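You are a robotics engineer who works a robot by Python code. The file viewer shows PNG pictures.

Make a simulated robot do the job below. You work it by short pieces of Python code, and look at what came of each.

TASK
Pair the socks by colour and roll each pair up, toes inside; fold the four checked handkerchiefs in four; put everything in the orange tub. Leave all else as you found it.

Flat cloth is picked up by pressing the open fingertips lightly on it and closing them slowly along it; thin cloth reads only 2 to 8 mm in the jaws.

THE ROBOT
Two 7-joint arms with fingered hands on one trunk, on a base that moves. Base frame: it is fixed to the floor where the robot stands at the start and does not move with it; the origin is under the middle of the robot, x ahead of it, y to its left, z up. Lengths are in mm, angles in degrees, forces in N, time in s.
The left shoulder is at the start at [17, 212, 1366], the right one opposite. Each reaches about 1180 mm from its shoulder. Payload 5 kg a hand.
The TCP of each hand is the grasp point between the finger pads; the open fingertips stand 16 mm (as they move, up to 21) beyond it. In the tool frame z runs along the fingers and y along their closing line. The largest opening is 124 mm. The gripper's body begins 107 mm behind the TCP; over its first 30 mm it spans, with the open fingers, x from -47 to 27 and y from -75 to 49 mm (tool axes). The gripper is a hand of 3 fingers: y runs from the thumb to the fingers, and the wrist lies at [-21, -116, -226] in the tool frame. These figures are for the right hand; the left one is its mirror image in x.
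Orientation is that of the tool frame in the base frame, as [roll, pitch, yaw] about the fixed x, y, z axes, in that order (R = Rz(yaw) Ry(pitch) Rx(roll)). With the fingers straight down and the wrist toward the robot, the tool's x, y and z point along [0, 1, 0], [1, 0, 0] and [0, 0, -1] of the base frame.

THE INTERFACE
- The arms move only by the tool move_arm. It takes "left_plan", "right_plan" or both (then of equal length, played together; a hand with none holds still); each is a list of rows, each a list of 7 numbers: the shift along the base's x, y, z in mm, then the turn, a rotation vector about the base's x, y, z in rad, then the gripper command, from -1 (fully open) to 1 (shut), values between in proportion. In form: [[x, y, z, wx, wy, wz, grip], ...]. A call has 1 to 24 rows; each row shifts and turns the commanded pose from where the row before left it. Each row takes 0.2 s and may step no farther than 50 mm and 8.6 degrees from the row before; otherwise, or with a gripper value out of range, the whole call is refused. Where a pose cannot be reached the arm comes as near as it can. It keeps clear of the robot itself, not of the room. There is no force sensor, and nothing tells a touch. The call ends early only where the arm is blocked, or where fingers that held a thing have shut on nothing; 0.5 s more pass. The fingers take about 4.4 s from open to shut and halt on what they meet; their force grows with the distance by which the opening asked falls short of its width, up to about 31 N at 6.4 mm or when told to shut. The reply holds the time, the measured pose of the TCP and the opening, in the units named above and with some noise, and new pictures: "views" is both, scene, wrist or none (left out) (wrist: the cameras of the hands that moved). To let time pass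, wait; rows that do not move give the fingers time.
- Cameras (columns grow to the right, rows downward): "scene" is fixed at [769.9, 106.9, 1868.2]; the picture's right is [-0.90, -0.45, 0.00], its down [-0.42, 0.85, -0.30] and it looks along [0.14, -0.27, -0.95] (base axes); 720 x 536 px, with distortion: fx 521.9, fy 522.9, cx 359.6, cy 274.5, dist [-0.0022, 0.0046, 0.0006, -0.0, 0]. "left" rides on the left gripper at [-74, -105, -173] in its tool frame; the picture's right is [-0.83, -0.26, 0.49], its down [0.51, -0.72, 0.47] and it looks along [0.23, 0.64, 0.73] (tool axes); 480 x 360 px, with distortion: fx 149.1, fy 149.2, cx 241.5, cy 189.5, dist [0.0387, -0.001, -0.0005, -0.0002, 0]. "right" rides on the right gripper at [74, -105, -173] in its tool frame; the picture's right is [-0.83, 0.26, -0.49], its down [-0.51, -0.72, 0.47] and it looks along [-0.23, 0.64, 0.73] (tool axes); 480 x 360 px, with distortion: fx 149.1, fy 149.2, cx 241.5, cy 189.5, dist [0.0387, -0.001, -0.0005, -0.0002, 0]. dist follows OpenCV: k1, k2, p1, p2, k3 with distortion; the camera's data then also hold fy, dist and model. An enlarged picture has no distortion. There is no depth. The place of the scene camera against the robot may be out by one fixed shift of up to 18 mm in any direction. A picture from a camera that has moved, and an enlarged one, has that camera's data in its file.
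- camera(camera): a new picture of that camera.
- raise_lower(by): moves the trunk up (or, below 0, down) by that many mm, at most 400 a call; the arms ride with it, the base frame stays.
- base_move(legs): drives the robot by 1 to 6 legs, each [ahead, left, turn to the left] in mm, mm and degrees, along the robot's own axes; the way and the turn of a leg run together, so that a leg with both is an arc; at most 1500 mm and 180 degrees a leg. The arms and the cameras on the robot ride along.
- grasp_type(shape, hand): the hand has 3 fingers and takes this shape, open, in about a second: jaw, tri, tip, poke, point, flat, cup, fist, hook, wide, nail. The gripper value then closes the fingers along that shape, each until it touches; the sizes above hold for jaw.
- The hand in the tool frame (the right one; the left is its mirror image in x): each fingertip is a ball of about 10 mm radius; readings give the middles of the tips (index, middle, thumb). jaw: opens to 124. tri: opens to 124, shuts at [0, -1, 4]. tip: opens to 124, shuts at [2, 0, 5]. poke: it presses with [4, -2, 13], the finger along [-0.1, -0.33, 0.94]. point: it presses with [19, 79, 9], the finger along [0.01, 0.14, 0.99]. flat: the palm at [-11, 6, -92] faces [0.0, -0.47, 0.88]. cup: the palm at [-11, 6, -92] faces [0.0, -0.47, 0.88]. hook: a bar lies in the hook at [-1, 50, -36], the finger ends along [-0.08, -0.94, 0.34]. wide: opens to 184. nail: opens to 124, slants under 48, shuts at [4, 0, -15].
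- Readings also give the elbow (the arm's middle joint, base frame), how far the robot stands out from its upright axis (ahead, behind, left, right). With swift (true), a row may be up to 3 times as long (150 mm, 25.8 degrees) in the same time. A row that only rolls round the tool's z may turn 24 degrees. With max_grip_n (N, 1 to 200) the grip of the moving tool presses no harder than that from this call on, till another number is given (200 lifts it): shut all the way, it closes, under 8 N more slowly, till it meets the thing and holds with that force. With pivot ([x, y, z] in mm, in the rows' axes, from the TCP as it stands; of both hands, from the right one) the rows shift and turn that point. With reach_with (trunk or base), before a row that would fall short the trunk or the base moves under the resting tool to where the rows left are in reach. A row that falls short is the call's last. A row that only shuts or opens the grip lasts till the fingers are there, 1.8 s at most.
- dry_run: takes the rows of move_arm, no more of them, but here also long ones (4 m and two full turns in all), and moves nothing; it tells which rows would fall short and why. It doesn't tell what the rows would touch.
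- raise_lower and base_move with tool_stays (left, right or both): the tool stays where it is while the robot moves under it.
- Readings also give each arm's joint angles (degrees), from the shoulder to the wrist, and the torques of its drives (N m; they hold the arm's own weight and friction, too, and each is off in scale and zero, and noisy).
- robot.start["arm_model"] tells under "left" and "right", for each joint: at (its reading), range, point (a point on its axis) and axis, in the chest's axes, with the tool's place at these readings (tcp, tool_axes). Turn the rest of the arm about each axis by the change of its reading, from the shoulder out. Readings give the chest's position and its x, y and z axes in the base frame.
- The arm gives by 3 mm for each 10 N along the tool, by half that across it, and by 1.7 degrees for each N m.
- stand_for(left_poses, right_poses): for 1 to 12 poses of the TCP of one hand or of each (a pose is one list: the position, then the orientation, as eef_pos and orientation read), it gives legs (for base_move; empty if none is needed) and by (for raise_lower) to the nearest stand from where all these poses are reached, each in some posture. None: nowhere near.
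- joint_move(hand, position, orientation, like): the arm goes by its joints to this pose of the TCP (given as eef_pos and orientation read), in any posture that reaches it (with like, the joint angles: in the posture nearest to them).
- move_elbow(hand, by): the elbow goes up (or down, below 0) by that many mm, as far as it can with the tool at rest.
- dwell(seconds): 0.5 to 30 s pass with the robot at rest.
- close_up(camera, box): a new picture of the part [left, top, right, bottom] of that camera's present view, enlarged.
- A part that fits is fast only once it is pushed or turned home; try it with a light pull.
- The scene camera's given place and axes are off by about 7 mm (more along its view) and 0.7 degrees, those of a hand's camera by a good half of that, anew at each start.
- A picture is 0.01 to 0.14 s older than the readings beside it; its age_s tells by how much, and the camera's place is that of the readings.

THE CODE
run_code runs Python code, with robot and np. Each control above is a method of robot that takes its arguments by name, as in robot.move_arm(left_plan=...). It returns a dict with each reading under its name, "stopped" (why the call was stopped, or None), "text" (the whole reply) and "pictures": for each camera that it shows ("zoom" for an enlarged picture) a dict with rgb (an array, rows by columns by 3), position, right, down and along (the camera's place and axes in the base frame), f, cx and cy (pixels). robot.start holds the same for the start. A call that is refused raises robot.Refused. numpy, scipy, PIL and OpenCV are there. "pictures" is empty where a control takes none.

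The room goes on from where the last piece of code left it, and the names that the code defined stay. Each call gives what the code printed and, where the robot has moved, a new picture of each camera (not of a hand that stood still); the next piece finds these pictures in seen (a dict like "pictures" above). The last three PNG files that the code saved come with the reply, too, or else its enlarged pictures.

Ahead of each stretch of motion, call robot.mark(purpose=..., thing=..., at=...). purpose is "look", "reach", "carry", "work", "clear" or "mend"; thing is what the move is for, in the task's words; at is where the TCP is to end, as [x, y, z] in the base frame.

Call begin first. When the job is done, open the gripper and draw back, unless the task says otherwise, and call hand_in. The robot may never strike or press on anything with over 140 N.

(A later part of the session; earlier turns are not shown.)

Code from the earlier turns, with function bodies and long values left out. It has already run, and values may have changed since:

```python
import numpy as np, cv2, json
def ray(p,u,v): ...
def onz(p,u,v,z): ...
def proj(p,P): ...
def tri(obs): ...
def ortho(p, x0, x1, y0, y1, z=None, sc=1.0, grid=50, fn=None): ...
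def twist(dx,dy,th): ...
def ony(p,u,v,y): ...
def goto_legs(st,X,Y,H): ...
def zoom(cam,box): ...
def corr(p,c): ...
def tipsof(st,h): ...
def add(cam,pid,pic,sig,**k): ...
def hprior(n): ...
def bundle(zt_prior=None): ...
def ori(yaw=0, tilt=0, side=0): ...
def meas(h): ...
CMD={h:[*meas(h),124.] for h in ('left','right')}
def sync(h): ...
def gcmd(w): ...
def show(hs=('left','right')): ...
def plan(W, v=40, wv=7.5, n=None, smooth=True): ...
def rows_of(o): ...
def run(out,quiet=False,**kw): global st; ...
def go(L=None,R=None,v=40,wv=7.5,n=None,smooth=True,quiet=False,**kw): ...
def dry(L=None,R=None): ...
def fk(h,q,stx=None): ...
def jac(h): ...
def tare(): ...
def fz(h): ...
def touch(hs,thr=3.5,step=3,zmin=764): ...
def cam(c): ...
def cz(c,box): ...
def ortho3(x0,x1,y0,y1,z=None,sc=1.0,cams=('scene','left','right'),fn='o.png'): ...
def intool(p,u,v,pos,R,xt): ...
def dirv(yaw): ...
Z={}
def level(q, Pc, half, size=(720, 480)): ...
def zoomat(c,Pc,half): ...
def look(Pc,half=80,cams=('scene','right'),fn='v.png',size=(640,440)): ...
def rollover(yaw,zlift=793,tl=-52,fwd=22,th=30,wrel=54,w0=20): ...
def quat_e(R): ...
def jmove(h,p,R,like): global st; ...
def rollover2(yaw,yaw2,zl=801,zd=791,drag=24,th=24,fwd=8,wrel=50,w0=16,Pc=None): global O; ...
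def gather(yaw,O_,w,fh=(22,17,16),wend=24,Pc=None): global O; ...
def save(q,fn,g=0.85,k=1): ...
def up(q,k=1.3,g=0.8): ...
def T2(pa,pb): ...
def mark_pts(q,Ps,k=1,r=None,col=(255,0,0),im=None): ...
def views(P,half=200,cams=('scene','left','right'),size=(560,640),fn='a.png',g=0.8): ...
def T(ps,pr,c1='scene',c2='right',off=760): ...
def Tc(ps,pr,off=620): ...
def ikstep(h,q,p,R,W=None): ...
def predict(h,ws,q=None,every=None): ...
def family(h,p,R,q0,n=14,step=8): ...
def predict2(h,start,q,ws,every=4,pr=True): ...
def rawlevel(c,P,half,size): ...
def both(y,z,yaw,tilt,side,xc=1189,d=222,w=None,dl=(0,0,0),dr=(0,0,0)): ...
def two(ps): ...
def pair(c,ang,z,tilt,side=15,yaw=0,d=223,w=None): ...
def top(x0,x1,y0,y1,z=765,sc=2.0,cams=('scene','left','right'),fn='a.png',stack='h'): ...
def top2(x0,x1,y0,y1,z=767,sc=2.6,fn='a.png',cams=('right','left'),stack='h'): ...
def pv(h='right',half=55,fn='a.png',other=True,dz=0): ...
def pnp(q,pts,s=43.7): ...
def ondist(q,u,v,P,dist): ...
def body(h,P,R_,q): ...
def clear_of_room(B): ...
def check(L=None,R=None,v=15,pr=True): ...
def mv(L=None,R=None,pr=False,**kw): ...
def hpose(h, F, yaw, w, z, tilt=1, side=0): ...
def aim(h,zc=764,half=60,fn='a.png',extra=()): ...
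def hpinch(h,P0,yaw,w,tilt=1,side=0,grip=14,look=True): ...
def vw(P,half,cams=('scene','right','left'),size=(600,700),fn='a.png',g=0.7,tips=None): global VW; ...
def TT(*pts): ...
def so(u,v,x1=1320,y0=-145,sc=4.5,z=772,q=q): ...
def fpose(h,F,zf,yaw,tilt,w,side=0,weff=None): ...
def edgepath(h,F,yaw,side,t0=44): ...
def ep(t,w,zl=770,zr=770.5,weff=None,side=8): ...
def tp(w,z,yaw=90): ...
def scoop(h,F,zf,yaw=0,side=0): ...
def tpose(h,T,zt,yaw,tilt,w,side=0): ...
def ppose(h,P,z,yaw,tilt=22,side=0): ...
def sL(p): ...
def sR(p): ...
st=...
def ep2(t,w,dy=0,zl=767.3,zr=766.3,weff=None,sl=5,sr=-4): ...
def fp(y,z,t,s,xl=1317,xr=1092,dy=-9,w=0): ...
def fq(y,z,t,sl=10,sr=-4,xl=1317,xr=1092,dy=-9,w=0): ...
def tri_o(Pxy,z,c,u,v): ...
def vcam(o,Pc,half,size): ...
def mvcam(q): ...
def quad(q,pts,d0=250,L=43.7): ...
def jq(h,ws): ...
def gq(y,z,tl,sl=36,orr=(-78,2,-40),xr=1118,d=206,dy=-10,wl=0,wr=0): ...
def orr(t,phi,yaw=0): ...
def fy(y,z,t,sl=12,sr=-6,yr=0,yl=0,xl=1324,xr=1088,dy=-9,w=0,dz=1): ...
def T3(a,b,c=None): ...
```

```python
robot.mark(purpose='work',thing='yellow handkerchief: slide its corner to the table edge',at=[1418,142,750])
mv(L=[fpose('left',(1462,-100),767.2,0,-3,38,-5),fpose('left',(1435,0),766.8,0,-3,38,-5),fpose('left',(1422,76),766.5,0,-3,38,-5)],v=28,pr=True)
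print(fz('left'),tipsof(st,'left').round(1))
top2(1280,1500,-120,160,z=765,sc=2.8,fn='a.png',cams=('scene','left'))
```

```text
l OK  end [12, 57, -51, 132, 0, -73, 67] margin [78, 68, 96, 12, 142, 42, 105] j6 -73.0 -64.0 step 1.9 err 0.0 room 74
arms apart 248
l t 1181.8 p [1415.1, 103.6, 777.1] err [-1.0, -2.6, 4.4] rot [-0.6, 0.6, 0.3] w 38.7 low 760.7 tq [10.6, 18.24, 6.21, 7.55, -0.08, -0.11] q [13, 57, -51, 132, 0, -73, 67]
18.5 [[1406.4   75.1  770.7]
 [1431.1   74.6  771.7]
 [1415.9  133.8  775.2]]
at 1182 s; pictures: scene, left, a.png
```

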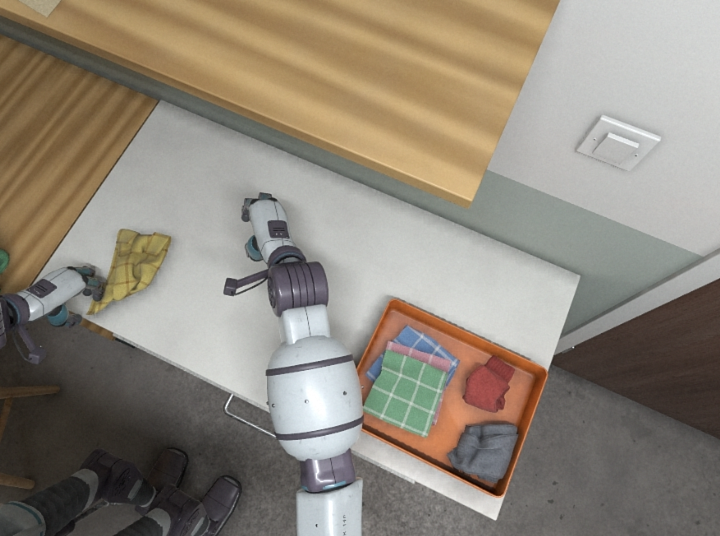

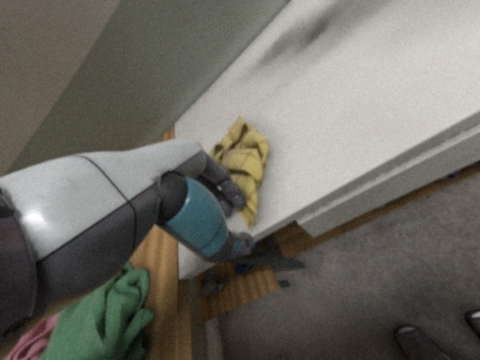

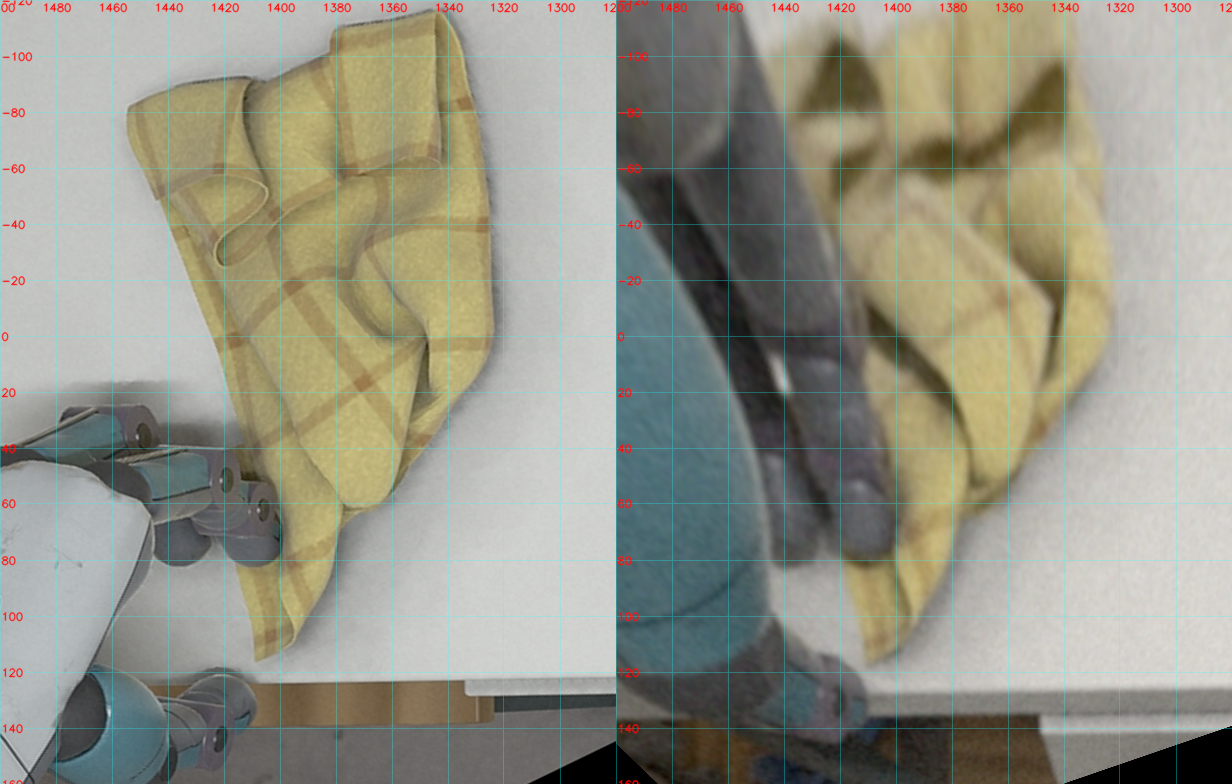

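```python
mv(L=[fpose('left',(1422,98),768,0,24,38,-4),fpose('left',(1422,118),767.3,0,48,38,-3)],n=[5,5],pr=True)
print(tipsof(st,'left').round(1))
top2(1320,1480,20,200,z=763,sc=4,fn='a.png',cams=('scene',))
vw((1408,130,762),55,cams=('scene','left','right'),size=(630,560),fn='b.png',tips='left')
```

```text
l OK  end [-9, 51, -55, 115, -88, -67, 116] margin [57, 74, 92, 12, 76, 42, 56] j6 -73.0 -62.0 step 7.1 err 0.0 room 58
arms apart 324
l t 1184.4 p [1416.1, 141.0, 750.2] err [-0.1, -1.3, 1.6] rot [-0.1, 0.5, -0.1] w 38.7 low 715.7 tq [0.68, 15.06, 3.74, 10.91, -1.53, -0.88] q [-9, 51, -55, 115, -88, -67, 117]
[[1407.3  118.1  768.3]
 [1432.   118.   768.8]
 [1416.8  158.8  725.7]]
at 1184 s; pictures: scene, left, a.png, b.png
```

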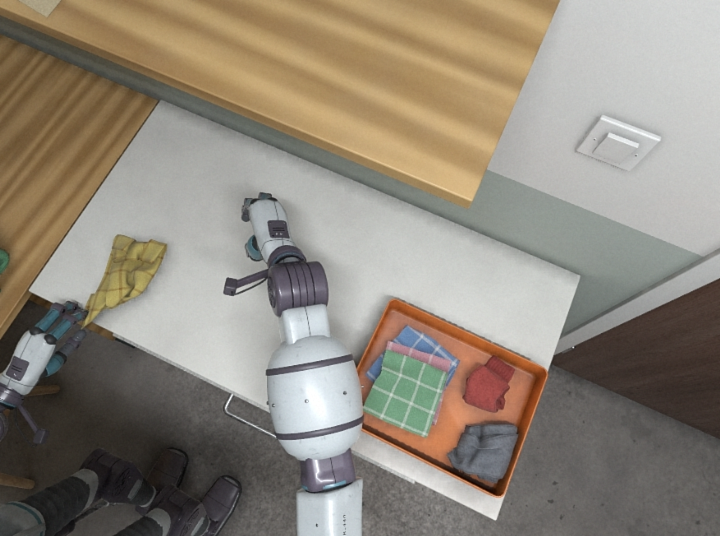

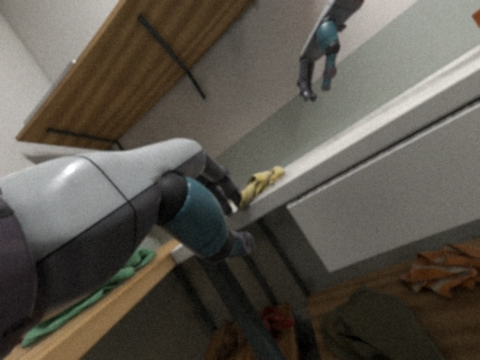

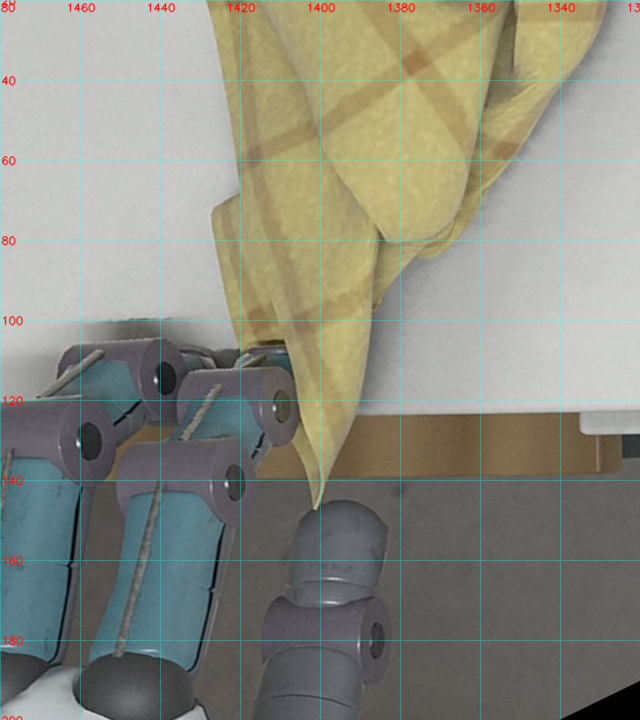

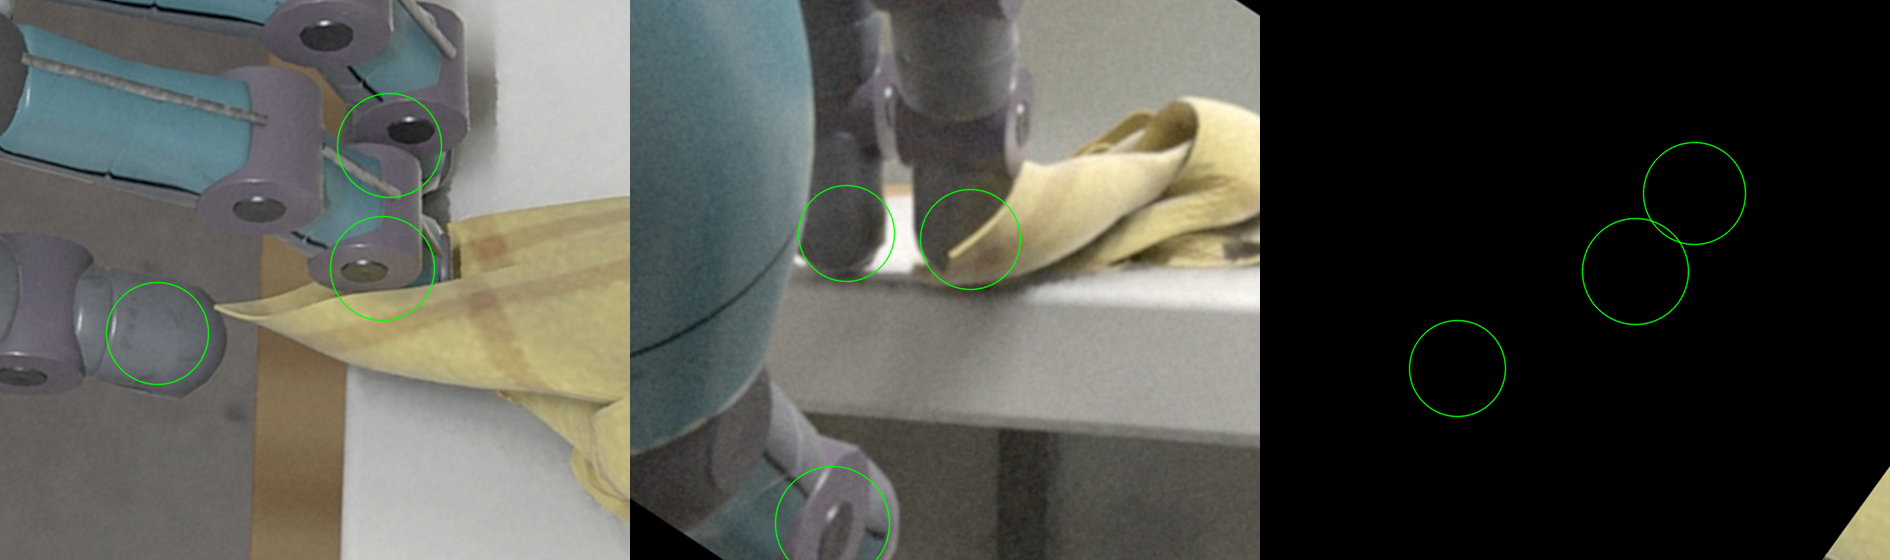

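```python
def ipose(I,z,yaw,tilt,w,side=0,weff=None,R_=None):
    R_=ori(yaw,tilt,side) if R_ is None else R_
    return (np.array([I[0],I[1],z])-R_.apply([-8.5,(w if weff is None else weff)/2+10.5,5])-np.array([0,-1,1.]),R_,w)
robot.mark(purpose='reach',thing='yellow handkerchief: pinch its corner',at=[1398,137,762])
mv(L=[ipose((1408,119),778,8,49,36,-2),ipose((1405,123),786,28,52,32,0)],n=[2,5],pr=True)
print(tipsof(st,'left').round(1))
top2(1320,1480,20,200,z=763,sc=4,fn='a.png',cams=('scene',))
vw((1402,130,765),50,cams=('scene','left'),size=(900,700),fn='b.png',tips='left')
```

```text
l OK  end [-11, 34, -51, 113, -88, -86, 107] margin [55, 57, 92, 28, 76, 29, 56] j6 -86.0 -67.0 step 2.7 err 0.0 room 434
arms apart 377
l t 1186.2 p [1402.1, 144.4, 768.6] err [-0.9, -1.5, 1.4] rot [-0.4, 0.3, -0.2] w 32.8 low 735.4 tq [1.1, 9.0, 1.14, 12.53, -2.29, -0.65] q [-11, 34, -51, 113, -88, -86, 107]
[[1404.7  123.9  785.8]
 [1425.5  134.4  786. ]
 [1395.6  156.9  745.4]]
at 1186 s; pictures: scene, left, a.png, b.png
```

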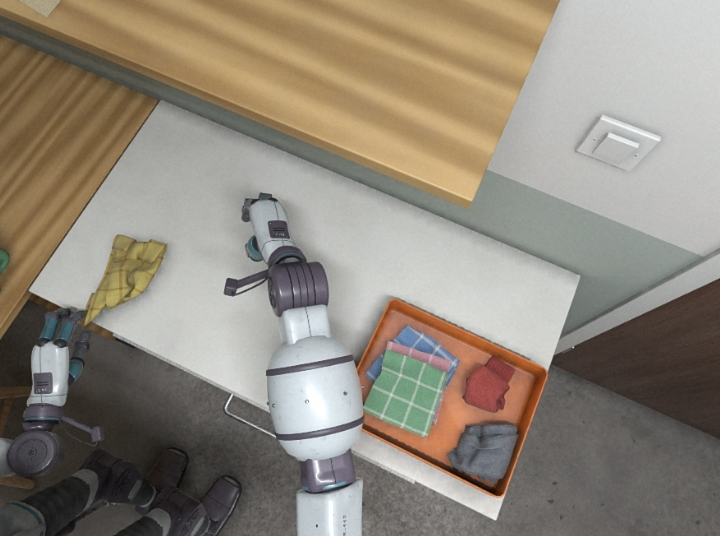

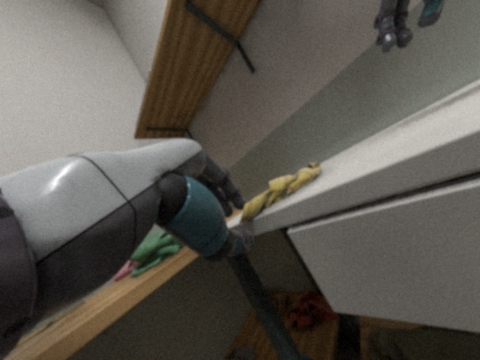

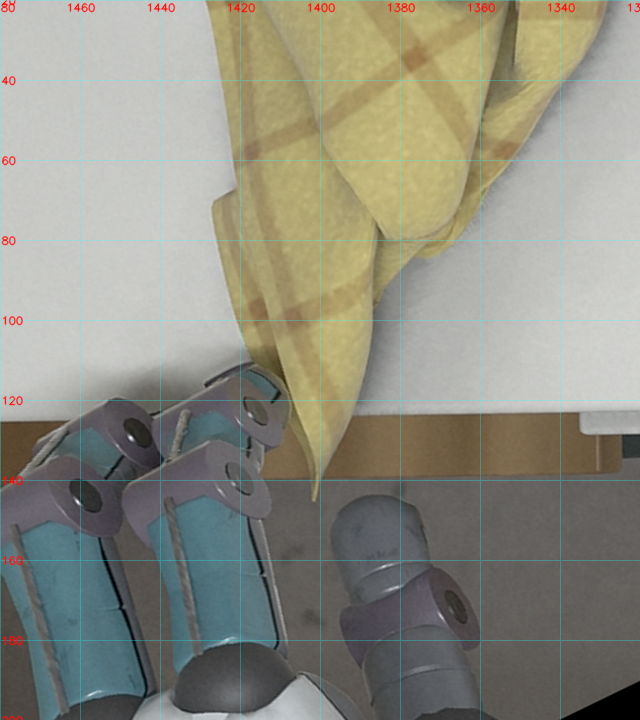

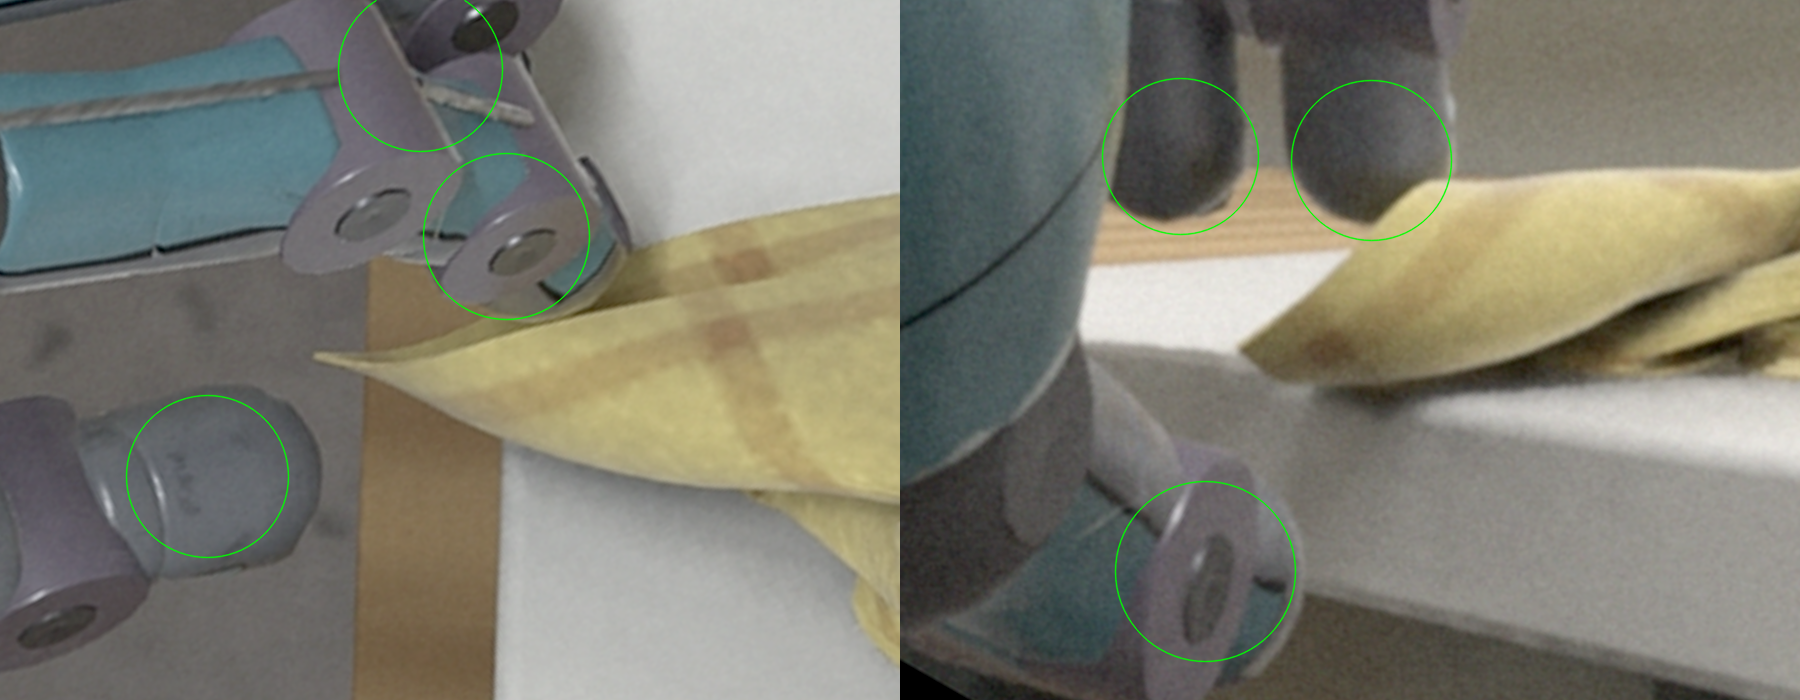

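```python
print('tip',TT((314,356),(1240,350)),'edge',TT((560,318),(1420,183)),'keel',TT((420,402),(1322,352)),'idx',TT((535,240),(1368,140)),'th',TT((230,478),(1222,560)))
for t,phi,yaw in [(55,-50,15),(55,-40,28),(60,-55,10),(58,-35,35),(62,-45,25)]:
    R_=orr(t,phi,yaw); p=ipose((1401,128),770,0,0,0,R_=R_)
    tp_=R_.apply([[-8,10,5],[16,10,5],[0,-11,4]])+p[0]+[0,-1,1]; n_=tp_[0]-tp_[2]
    print(t,phi,yaw,tp_.round().tolist(),(n_/np.linalg.norm(n_)).round(2),end=' '); check(L=[p])
```

```text
tip ([1401.0, 145.8, 766.0], [1.2, 1.2]) edge ([1398.7, 119.1, 782.3], [2.3, 2.3]) keel ([1398.0, 134.8, 764.4], [2.7, 2.7]) idx ([1405.0, 121.9, 787.4], [1.8, 1.8]) th ([1395.4, 154.6, 746.1], [0.3, 0.3])
55 -50 15 [[1401.0, 128.0, 769.0], [1413.0, 143.0, 754.0], [1387.0, 137.0, 754.0]] [ 0.61 -0.39  0.69] l OK  end [-13, 25, -46, 111, -81, -92, 143] margin [53, 48, 96, 31, 76, 23, 29] j6 -92.0 -86.0 step 3.3 err 0.0 room 408
arms apart 340
55 -40 28 [[1401.0, 128.0, 769.0], [1413.0, 145.0, 757.0], [1388.0, 136.0, 753.0]] [ 0.56 -0.36  0.75] l OK  end [-11, 20, -45, 107, -85, -98, 134] margin [55, 43, 96, 31, 76, 17, 38] j6 -98.0 -86.0 step 2.6 err 0.0 room 376
arms apart 322
60 -55 10 [[1401.0, 128.0, 769.0], [1413.0, 140.0, 752.0], [1387.0, 136.0, 754.0]] [ 0.63 -0.35  0.69] l OK  end [-12, 27, -47, 109, -83, -90, 151] margin [54, 50, 96, 31, 76, 25, 21] j6 -90.0 -86.0 step 3.8 err 0.0 room 420
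arms apart 357
58 -35 35 [[1401.0, 128.0, 769.0], [1413.0, 146.0, 758.0], [1389.0, 135.0, 751.0]] [ 0.52 -0.31  0.8 ] l OK  end [-9, 17, -45, 103, -89, -102, 132] margin [55, 40, 96, 31, 74, 13, 40] j6 -102.0 -86.0 step 2.6 err 0.0 room 360
arms apart 319
62 -45 25 [[1401.0, 128.0, 769.0], [1413.0, 143.0, 754.0], [1388.0, 134.0, 752.0]] [ 0.57 -0.25  0.78] l OK  end [-10, 20, -46, 103, -89, -99, 144] margin [55, 43, 96, 31, 74, 16, 28] j6 -99.0 -86.0 step 3.2 err 0.0 room 381
arms apart 333
at 1186 s; pictures: none, as the robot has not moved
```

```python
R_=orr(55,-40,28); pf=ipose((1401,127.5),770,0,0,0,R_=R_)
mv(L=[(pf[0]+[2,0,0],R_,24)],n=[6],pr=True)
vw((1400,132,765),45,cams=('scene','left'),size=(900,600),fn='a.png')
mv(L=[(pf[0],R_,0)],n=[5],max_grip_n=15)
print(tipsof(st,'left').round(1))
vw((1400,132,765),45,cams=('scene','left'),size=(900,600),fn='b.png')
```

```text
l OK  end [-11, 20, -45, 107, -85, -98, 134] margin [55, 43, 96, 31, 76, 17, 38] j6 -98.0 -86.0 step 2.6 err 0.0 room 378
arms apart 322
l t 1187.9 p [1396.5, 137.5, 761.7] err [-0.7, -1.3, 0.9] rot [-0.8, 0.7, 0.2] w 26.3 low 734.9 tq [2.37, 1.64, 0.2, 12.82, -2.7, -0.01] q [-11, 20, -45, 107, -85, -98, 135]
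l t 1190.3 p [1393.9, 137.5, 762.1] err [-1.3, -1.3, 1.3] rot [-0.7, 0.5, 0.0] w 5.2 low 746.8 tq [1.49, 2.5, 2.33, 12.7, -2.54, -0.35] q [-10, 21, -46, 107, -84, -100, 135]
[[1397.5  127.7  770.5]
 [1408.7  144.9  756.8]
 [1391.1  138.   757.9]]
at 1191 s; pictures: scene, left, a.png, b.png
```

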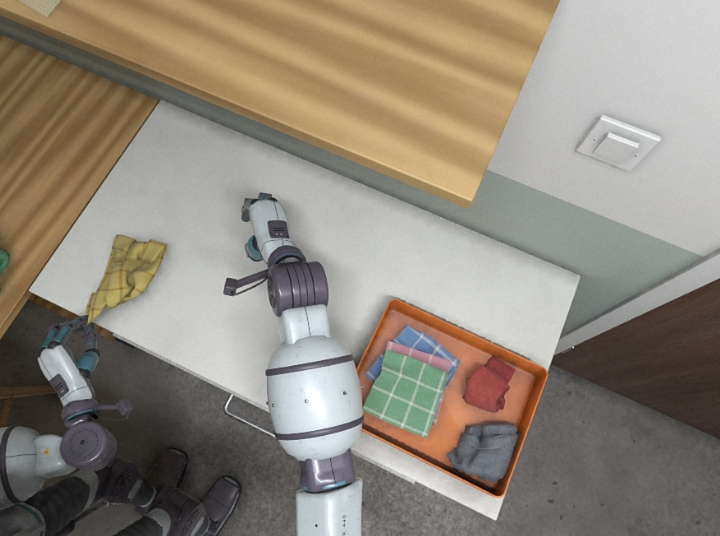

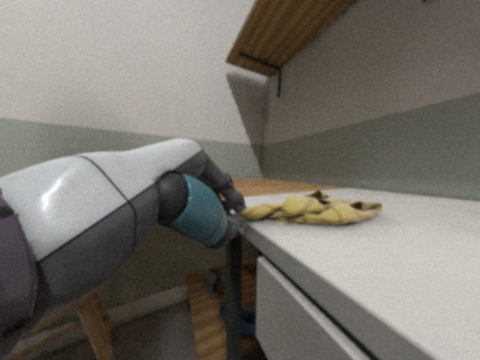

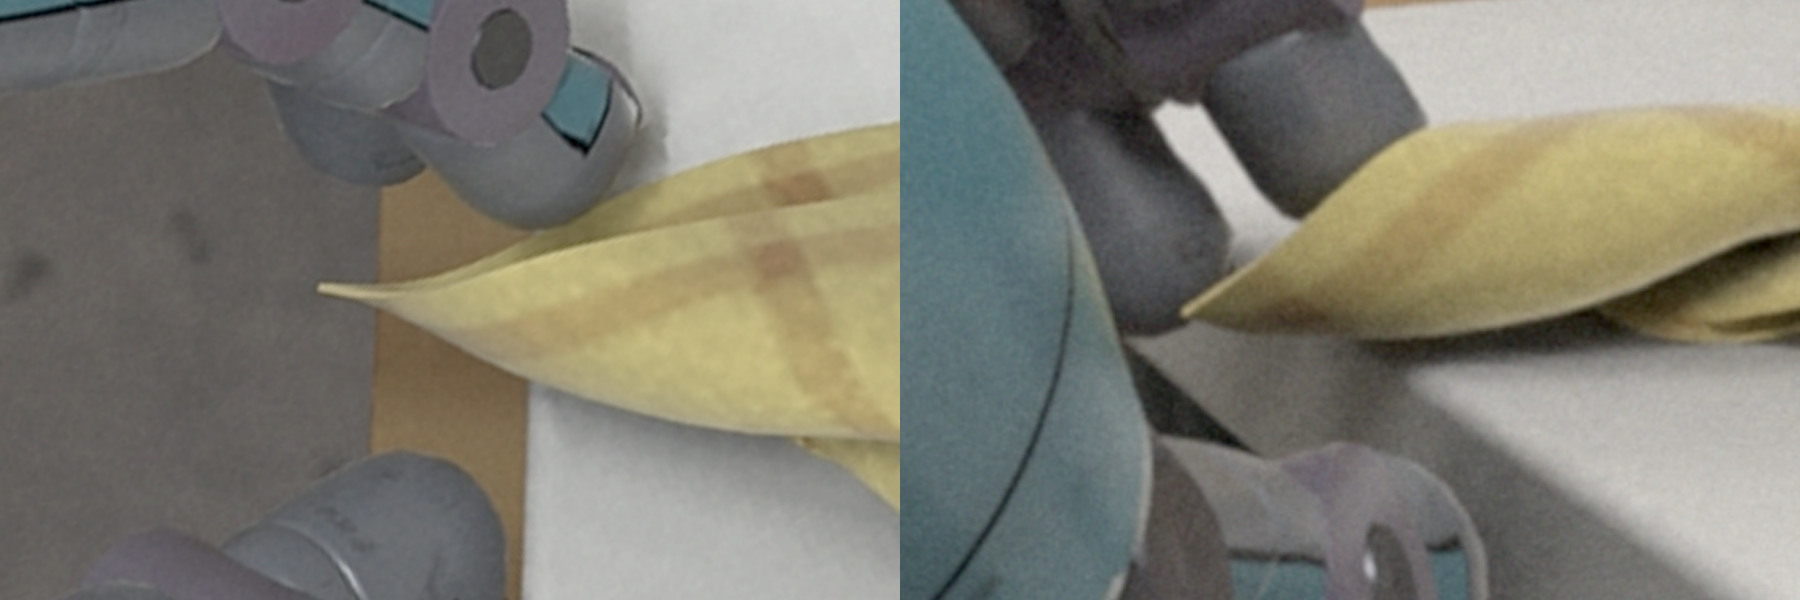

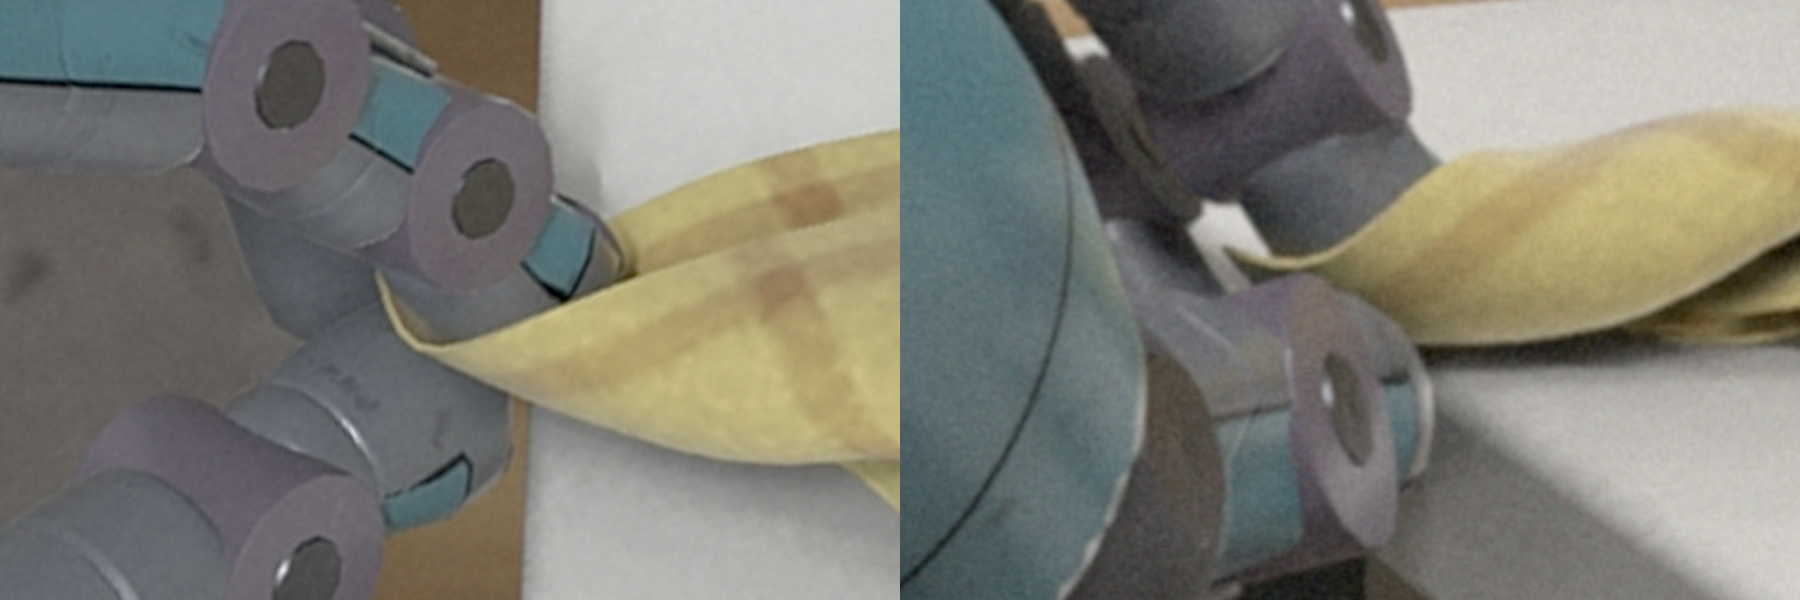

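```python
for yw,t,sd in [(-75,25,0),(-90,20,0),(-90,30,-20),(-110,25,0)]:
    LW=[((1392,115,810),orr(50,-25,18),0),((1370,20,910),ori(-10,38,0),0),((1320,-70,1040),ori(yw*.6,t+5,sd*.5),0),((1270,-130,1150),ori(yw,t,sd),0)]
    RW=[((1125,-165,900),ori(22,15,-27),38),((1115,-150,900),ori(15,13,-32),36),((1105,-130,900),ori(6,10,-38),34),((1100,-115,900),ori(0,8,-42),34)]
    print(yw,t,sd); check(L=LW,R=RW)
```

```text
-75 25 0
l OK  end [97, 59, -94, 112, 126, -31, -46] margin [56, 44, 38, 8, 38, 15, 37] j6 -100.0 -11.0 step 21.8 err 0.0001 room 38
r OK  end [13, 33, -19, 115, 44, -45, 38] margin [79, 56, 114, 29, 107, 69, 134] j6 -46.0 -45.0 step 0.8 err 0.0001 room 115
arms apart 250 tcp dist 263..430 end 302
-90 20 0
l OK  end [95, 54, -88, 104, 132, -49, -58] margin [56, 44, 43, 8, 32, 15, 37] j6 -100.0 -15.0 step 17.3 err 0.0001 room 21
r OK  end [13, 33, -19, 115, 44, -45, 38] margin [79, 56, 114, 29, 107, 69, 134] j6 -46.0 -45.0 step 0.8 err 0.0001 room 115
arms apart 249 tcp dist 263..430 end 302
-90 30 -20
l OK  end [130, 52, -140, 116, 31, 20, 39] margin [40, 44, 7, 8, 80, 15, 37] j6 -100.0 20.0 step 12.0 err 0.0001 room 66
r OK  end [13, 33, -19, 115, 44, -45, 38] margin [79, 56, 114, 29, 107, 69, 134] j6 -46.0 -45.0 step 0.8 err 0.0001 room 115
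arms apart 246 tcp dist 263..430 end 302
-110 25 0
l BAD end [130, 32, -146, 92, 15, 61, 62] margin [39, 44, -1, 8, 80, 15, 37] j6 -100.0 61.0 step 15.7 err 0.0001 room -37
r OK  end [13, 33, -19, 115, 44, -45, 38] margin [79, 56, 114, 29, 107, 69, 134] j6 -46.0 -45.0 step 0.7 err 0.0001 room 115
arms apart 258 tcp dist 263..430 end 302
at 1191 s; pictures: none, as the robot has not moved
```

```python
for yw,t,sd,P in [(-60,12,0,(1270,-110,1115)),(-60,20,0,(1270,-110,1135)),(-75,10,0,(1300,-100,1115)),(-60,15,-15,(1290,-100,1125)),(-90,10,0,(1300,-100,1115))]:
    LW=[((1392,115,810),orr(48,-25,18),0),((1372,20,905),ori(-5,25,0),0),((1330,-65,1020),ori(yw*.5,t+2,sd*.5),0),(P,ori(yw,t,sd),0)]
    print(yw,t,sd,P); check(L=LW)
```

```text
-60 12 0 (1270, -110, 1115)
l OK  end [66, 53, -56, 121, 76, -56, -1] margin [56, 44, 91, 5, 80, 15, 37] j6 -100.0 -53.0 step 6.3 err 0.0 room 50
arms apart 213
-60 20 0 (1270, -110, 1135)
l OK  end [69, 58, -61, 122, 79, -43, -2] margin [56, 44, 86, 5, 80, 15, 37] j6 -100.0 -41.0 step 6.3 err 0.0 room 61
arms apart 222
-75 10 0 (1300, -100, 1115)
l OK  end [68, 55, -57, 115, 94, -59, -24] margin [56, 44, 89, 5, 70, 15, 37] j6 -100.0 -49.0 step 7.0 err 0.0 room 31
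arms apart 215
-60 15 -15 (1290, -100, 1125)
l OK  end [63, 57, -56, 130, 57, -53, 7] margin [56, 44, 91, 5, 80, 15, 37] j6 -100.0 -53.0 step 6.3 err 0.0 room 97
arms apart 205
-90 10 0 (1300, -100, 1115)
l OK  end [71, 52, -59, 109, 106, -66, -43] margin [56, 44, 86, 5, 58, 15, 37] j6 -100.0 -45.0 step 7.5 err 0.0 room 26
arms apart 216
at 1191 s; pictures: none, as the robot has not moved
```

```python
print(CMD)
r=robot.camera(camera='scene')
from PIL import Image
Image.fromarray(r['pictures']['scene']['rgb']).save('sc.png')
```

```text
{'left': [array([1395.22993172,  138.84519691,  760.80346336]), Rotation.from_matrix(array([[ 0.50328865,  0.77382655,  0.38456859],
                            [ 0.68516811, -0.08618346, -0.72326833],
                            [-0.52654078,  0.62750687, -0.57357644]])), 0.0], 'right': [array([1130., -170.,  900.]), Rotation.from_matrix(array([[ 0.77516712,  0.40821789,  0.48215567],
                            [ 0.48215567, -0.8754261 , -0.03398617],
                            [ 0.40821789,  0.25881905, -0.8754261 ]])), 38.0]}
at 1191 s; pictures: sc.png
```

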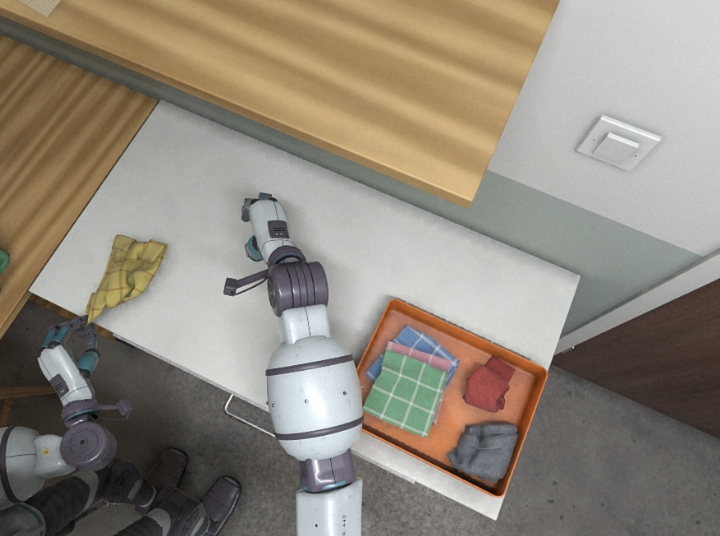

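```python
L=[((1392,115,810),orr(48,-25,18),0),((1372,20,905),ori(-5,25,0),0),((1330,-65,1020),ori(-30,14,0),0),((1270,-110,1115),ori(-60,12,0),0)]
R0=CMD['right']
R=[((1125,-160,900),ori(20,14,-28),38),((1118,-145,900),ori(13,12,-33),38),((1108,-128,900),ori(6,10,-38),36),((1100,-115,900),ori(0,8,-42),34)]
print(check(L=L,R=R))
```

```text
l OK  end [66, 53, -56, 121, 76, -56, -1] margin [56, 44, 91, 5, 80, 15, 37] j6 -100.0 -53.0 step 6.3 err 0.0 room 50
r OK  end [13, 33, -19, 115, 44, -45, 38] margin [79, 56, 114, 29, 107, 69, 134] j6 -46.0 -45.0 step 1.0 err 0.0001 room 116
arms apart 235 tcp dist 259..430 end 274
True
at 1191 s; pictures: none, as the robot has not moved
```

```python
robot.mark(purpose='carry',thing='yellow handkerchief',at=[1270,-110,1115])
mv(L=L,R=R,v=32)
vw((1270,-110,960),170,size=(600,800))
```

```text
l t 1195.3 p [1268.8, -111.8, 1115.5] err [-1.2, -1.8, 0.5] rot [0.5, 0.2, 0.4] w 0.0 low 1102.1 tq [30.97, 9.74, 18.03, 3.45, -0.09, 1.73] q [66, 53, -55, 120, 76, -56, 0]
r t 1195.3 p [1099.3, -115.3, 899.7] err [-0.7, -0.3, -0.3] rot [-0.5, 0.0, 0.0] w 34.7 low 879.2 tq [18.22, 14.21, 10.66, 14.76, 0.6, 1.9] q [13, 33, -19, 115, 43, -44, 38]
at 1197 s; pictures: scene, right, left, a.png
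```

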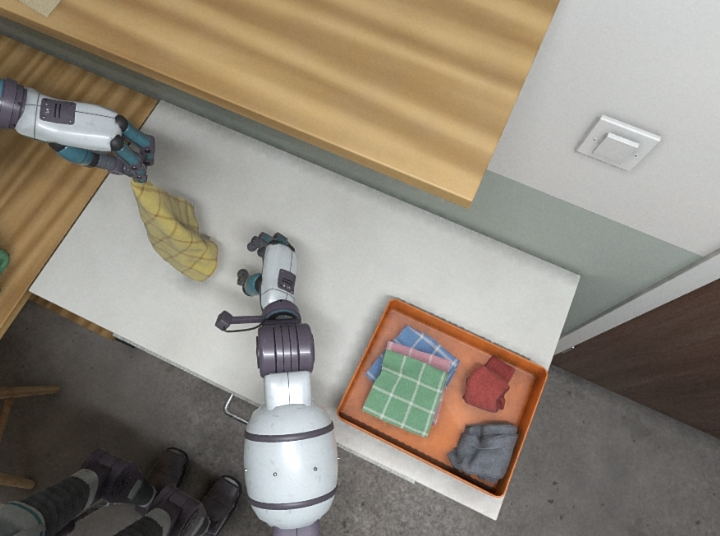

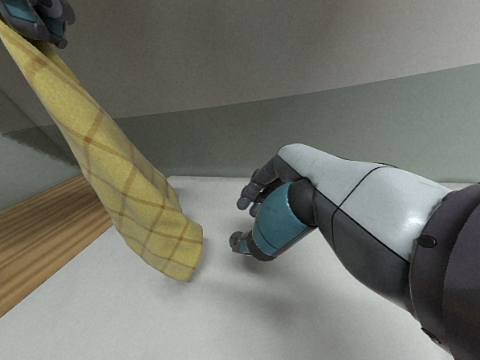

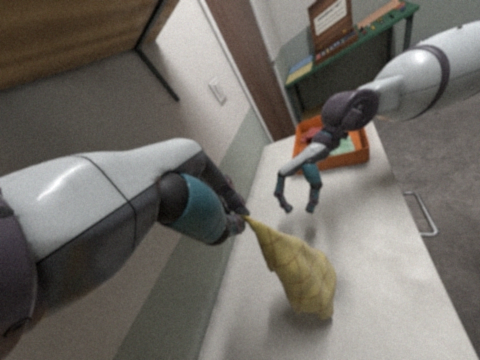

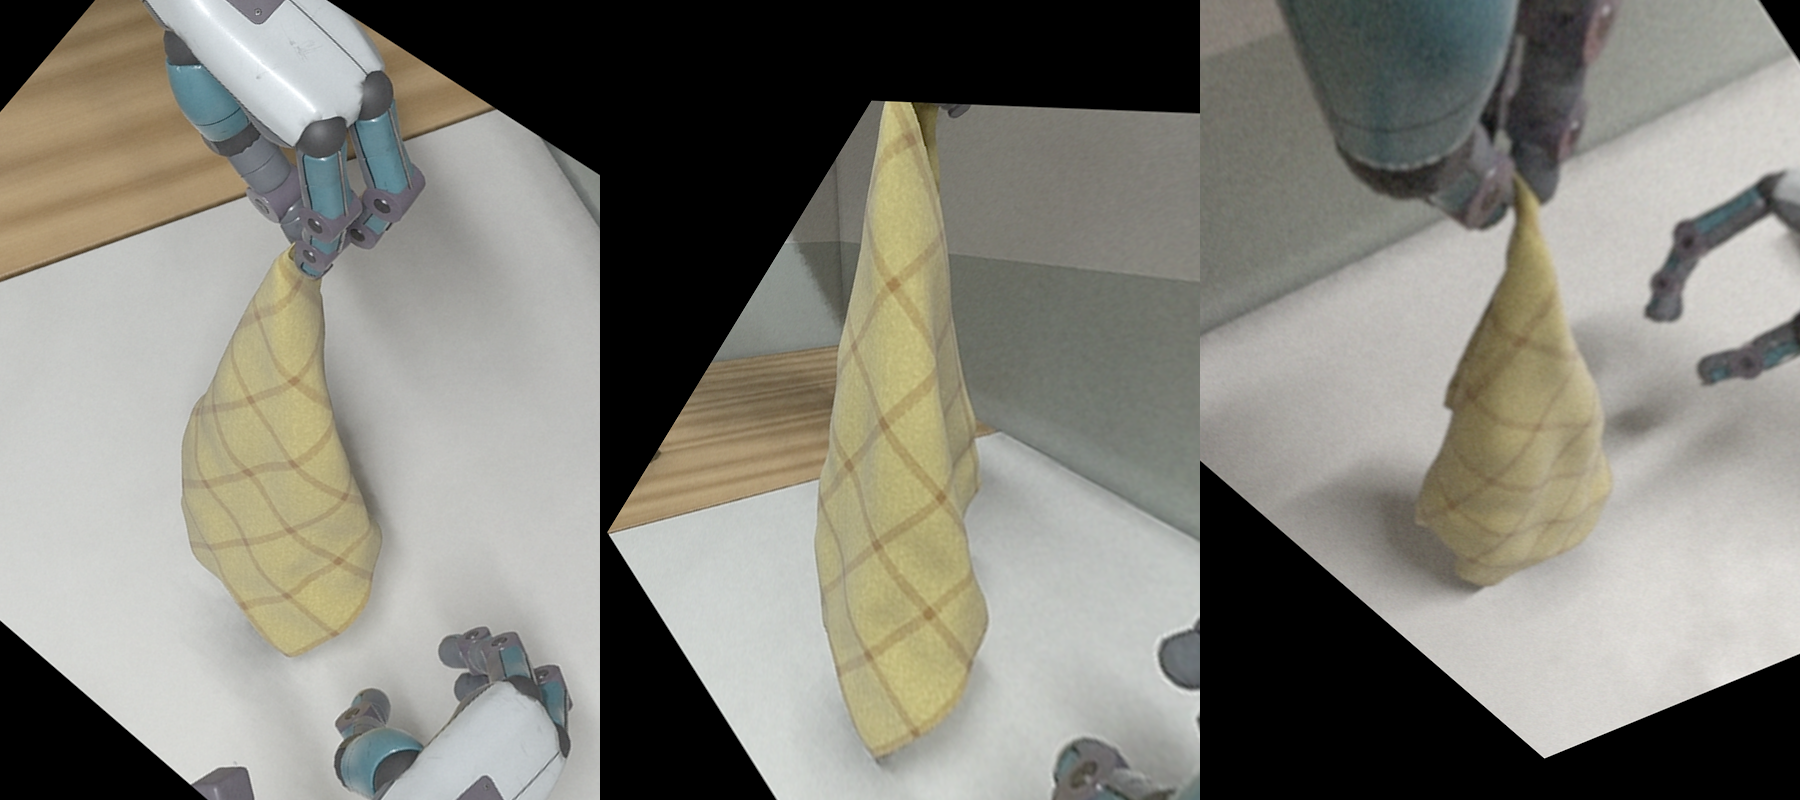

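```python
vw((1262,-110,900),110,size=(600,900),fn='a.png')
vw((1265,-110,1050),70,size=(600,900),fn='b.png')
```

```text
at 1199 s; pictures: a.png, b.png
```

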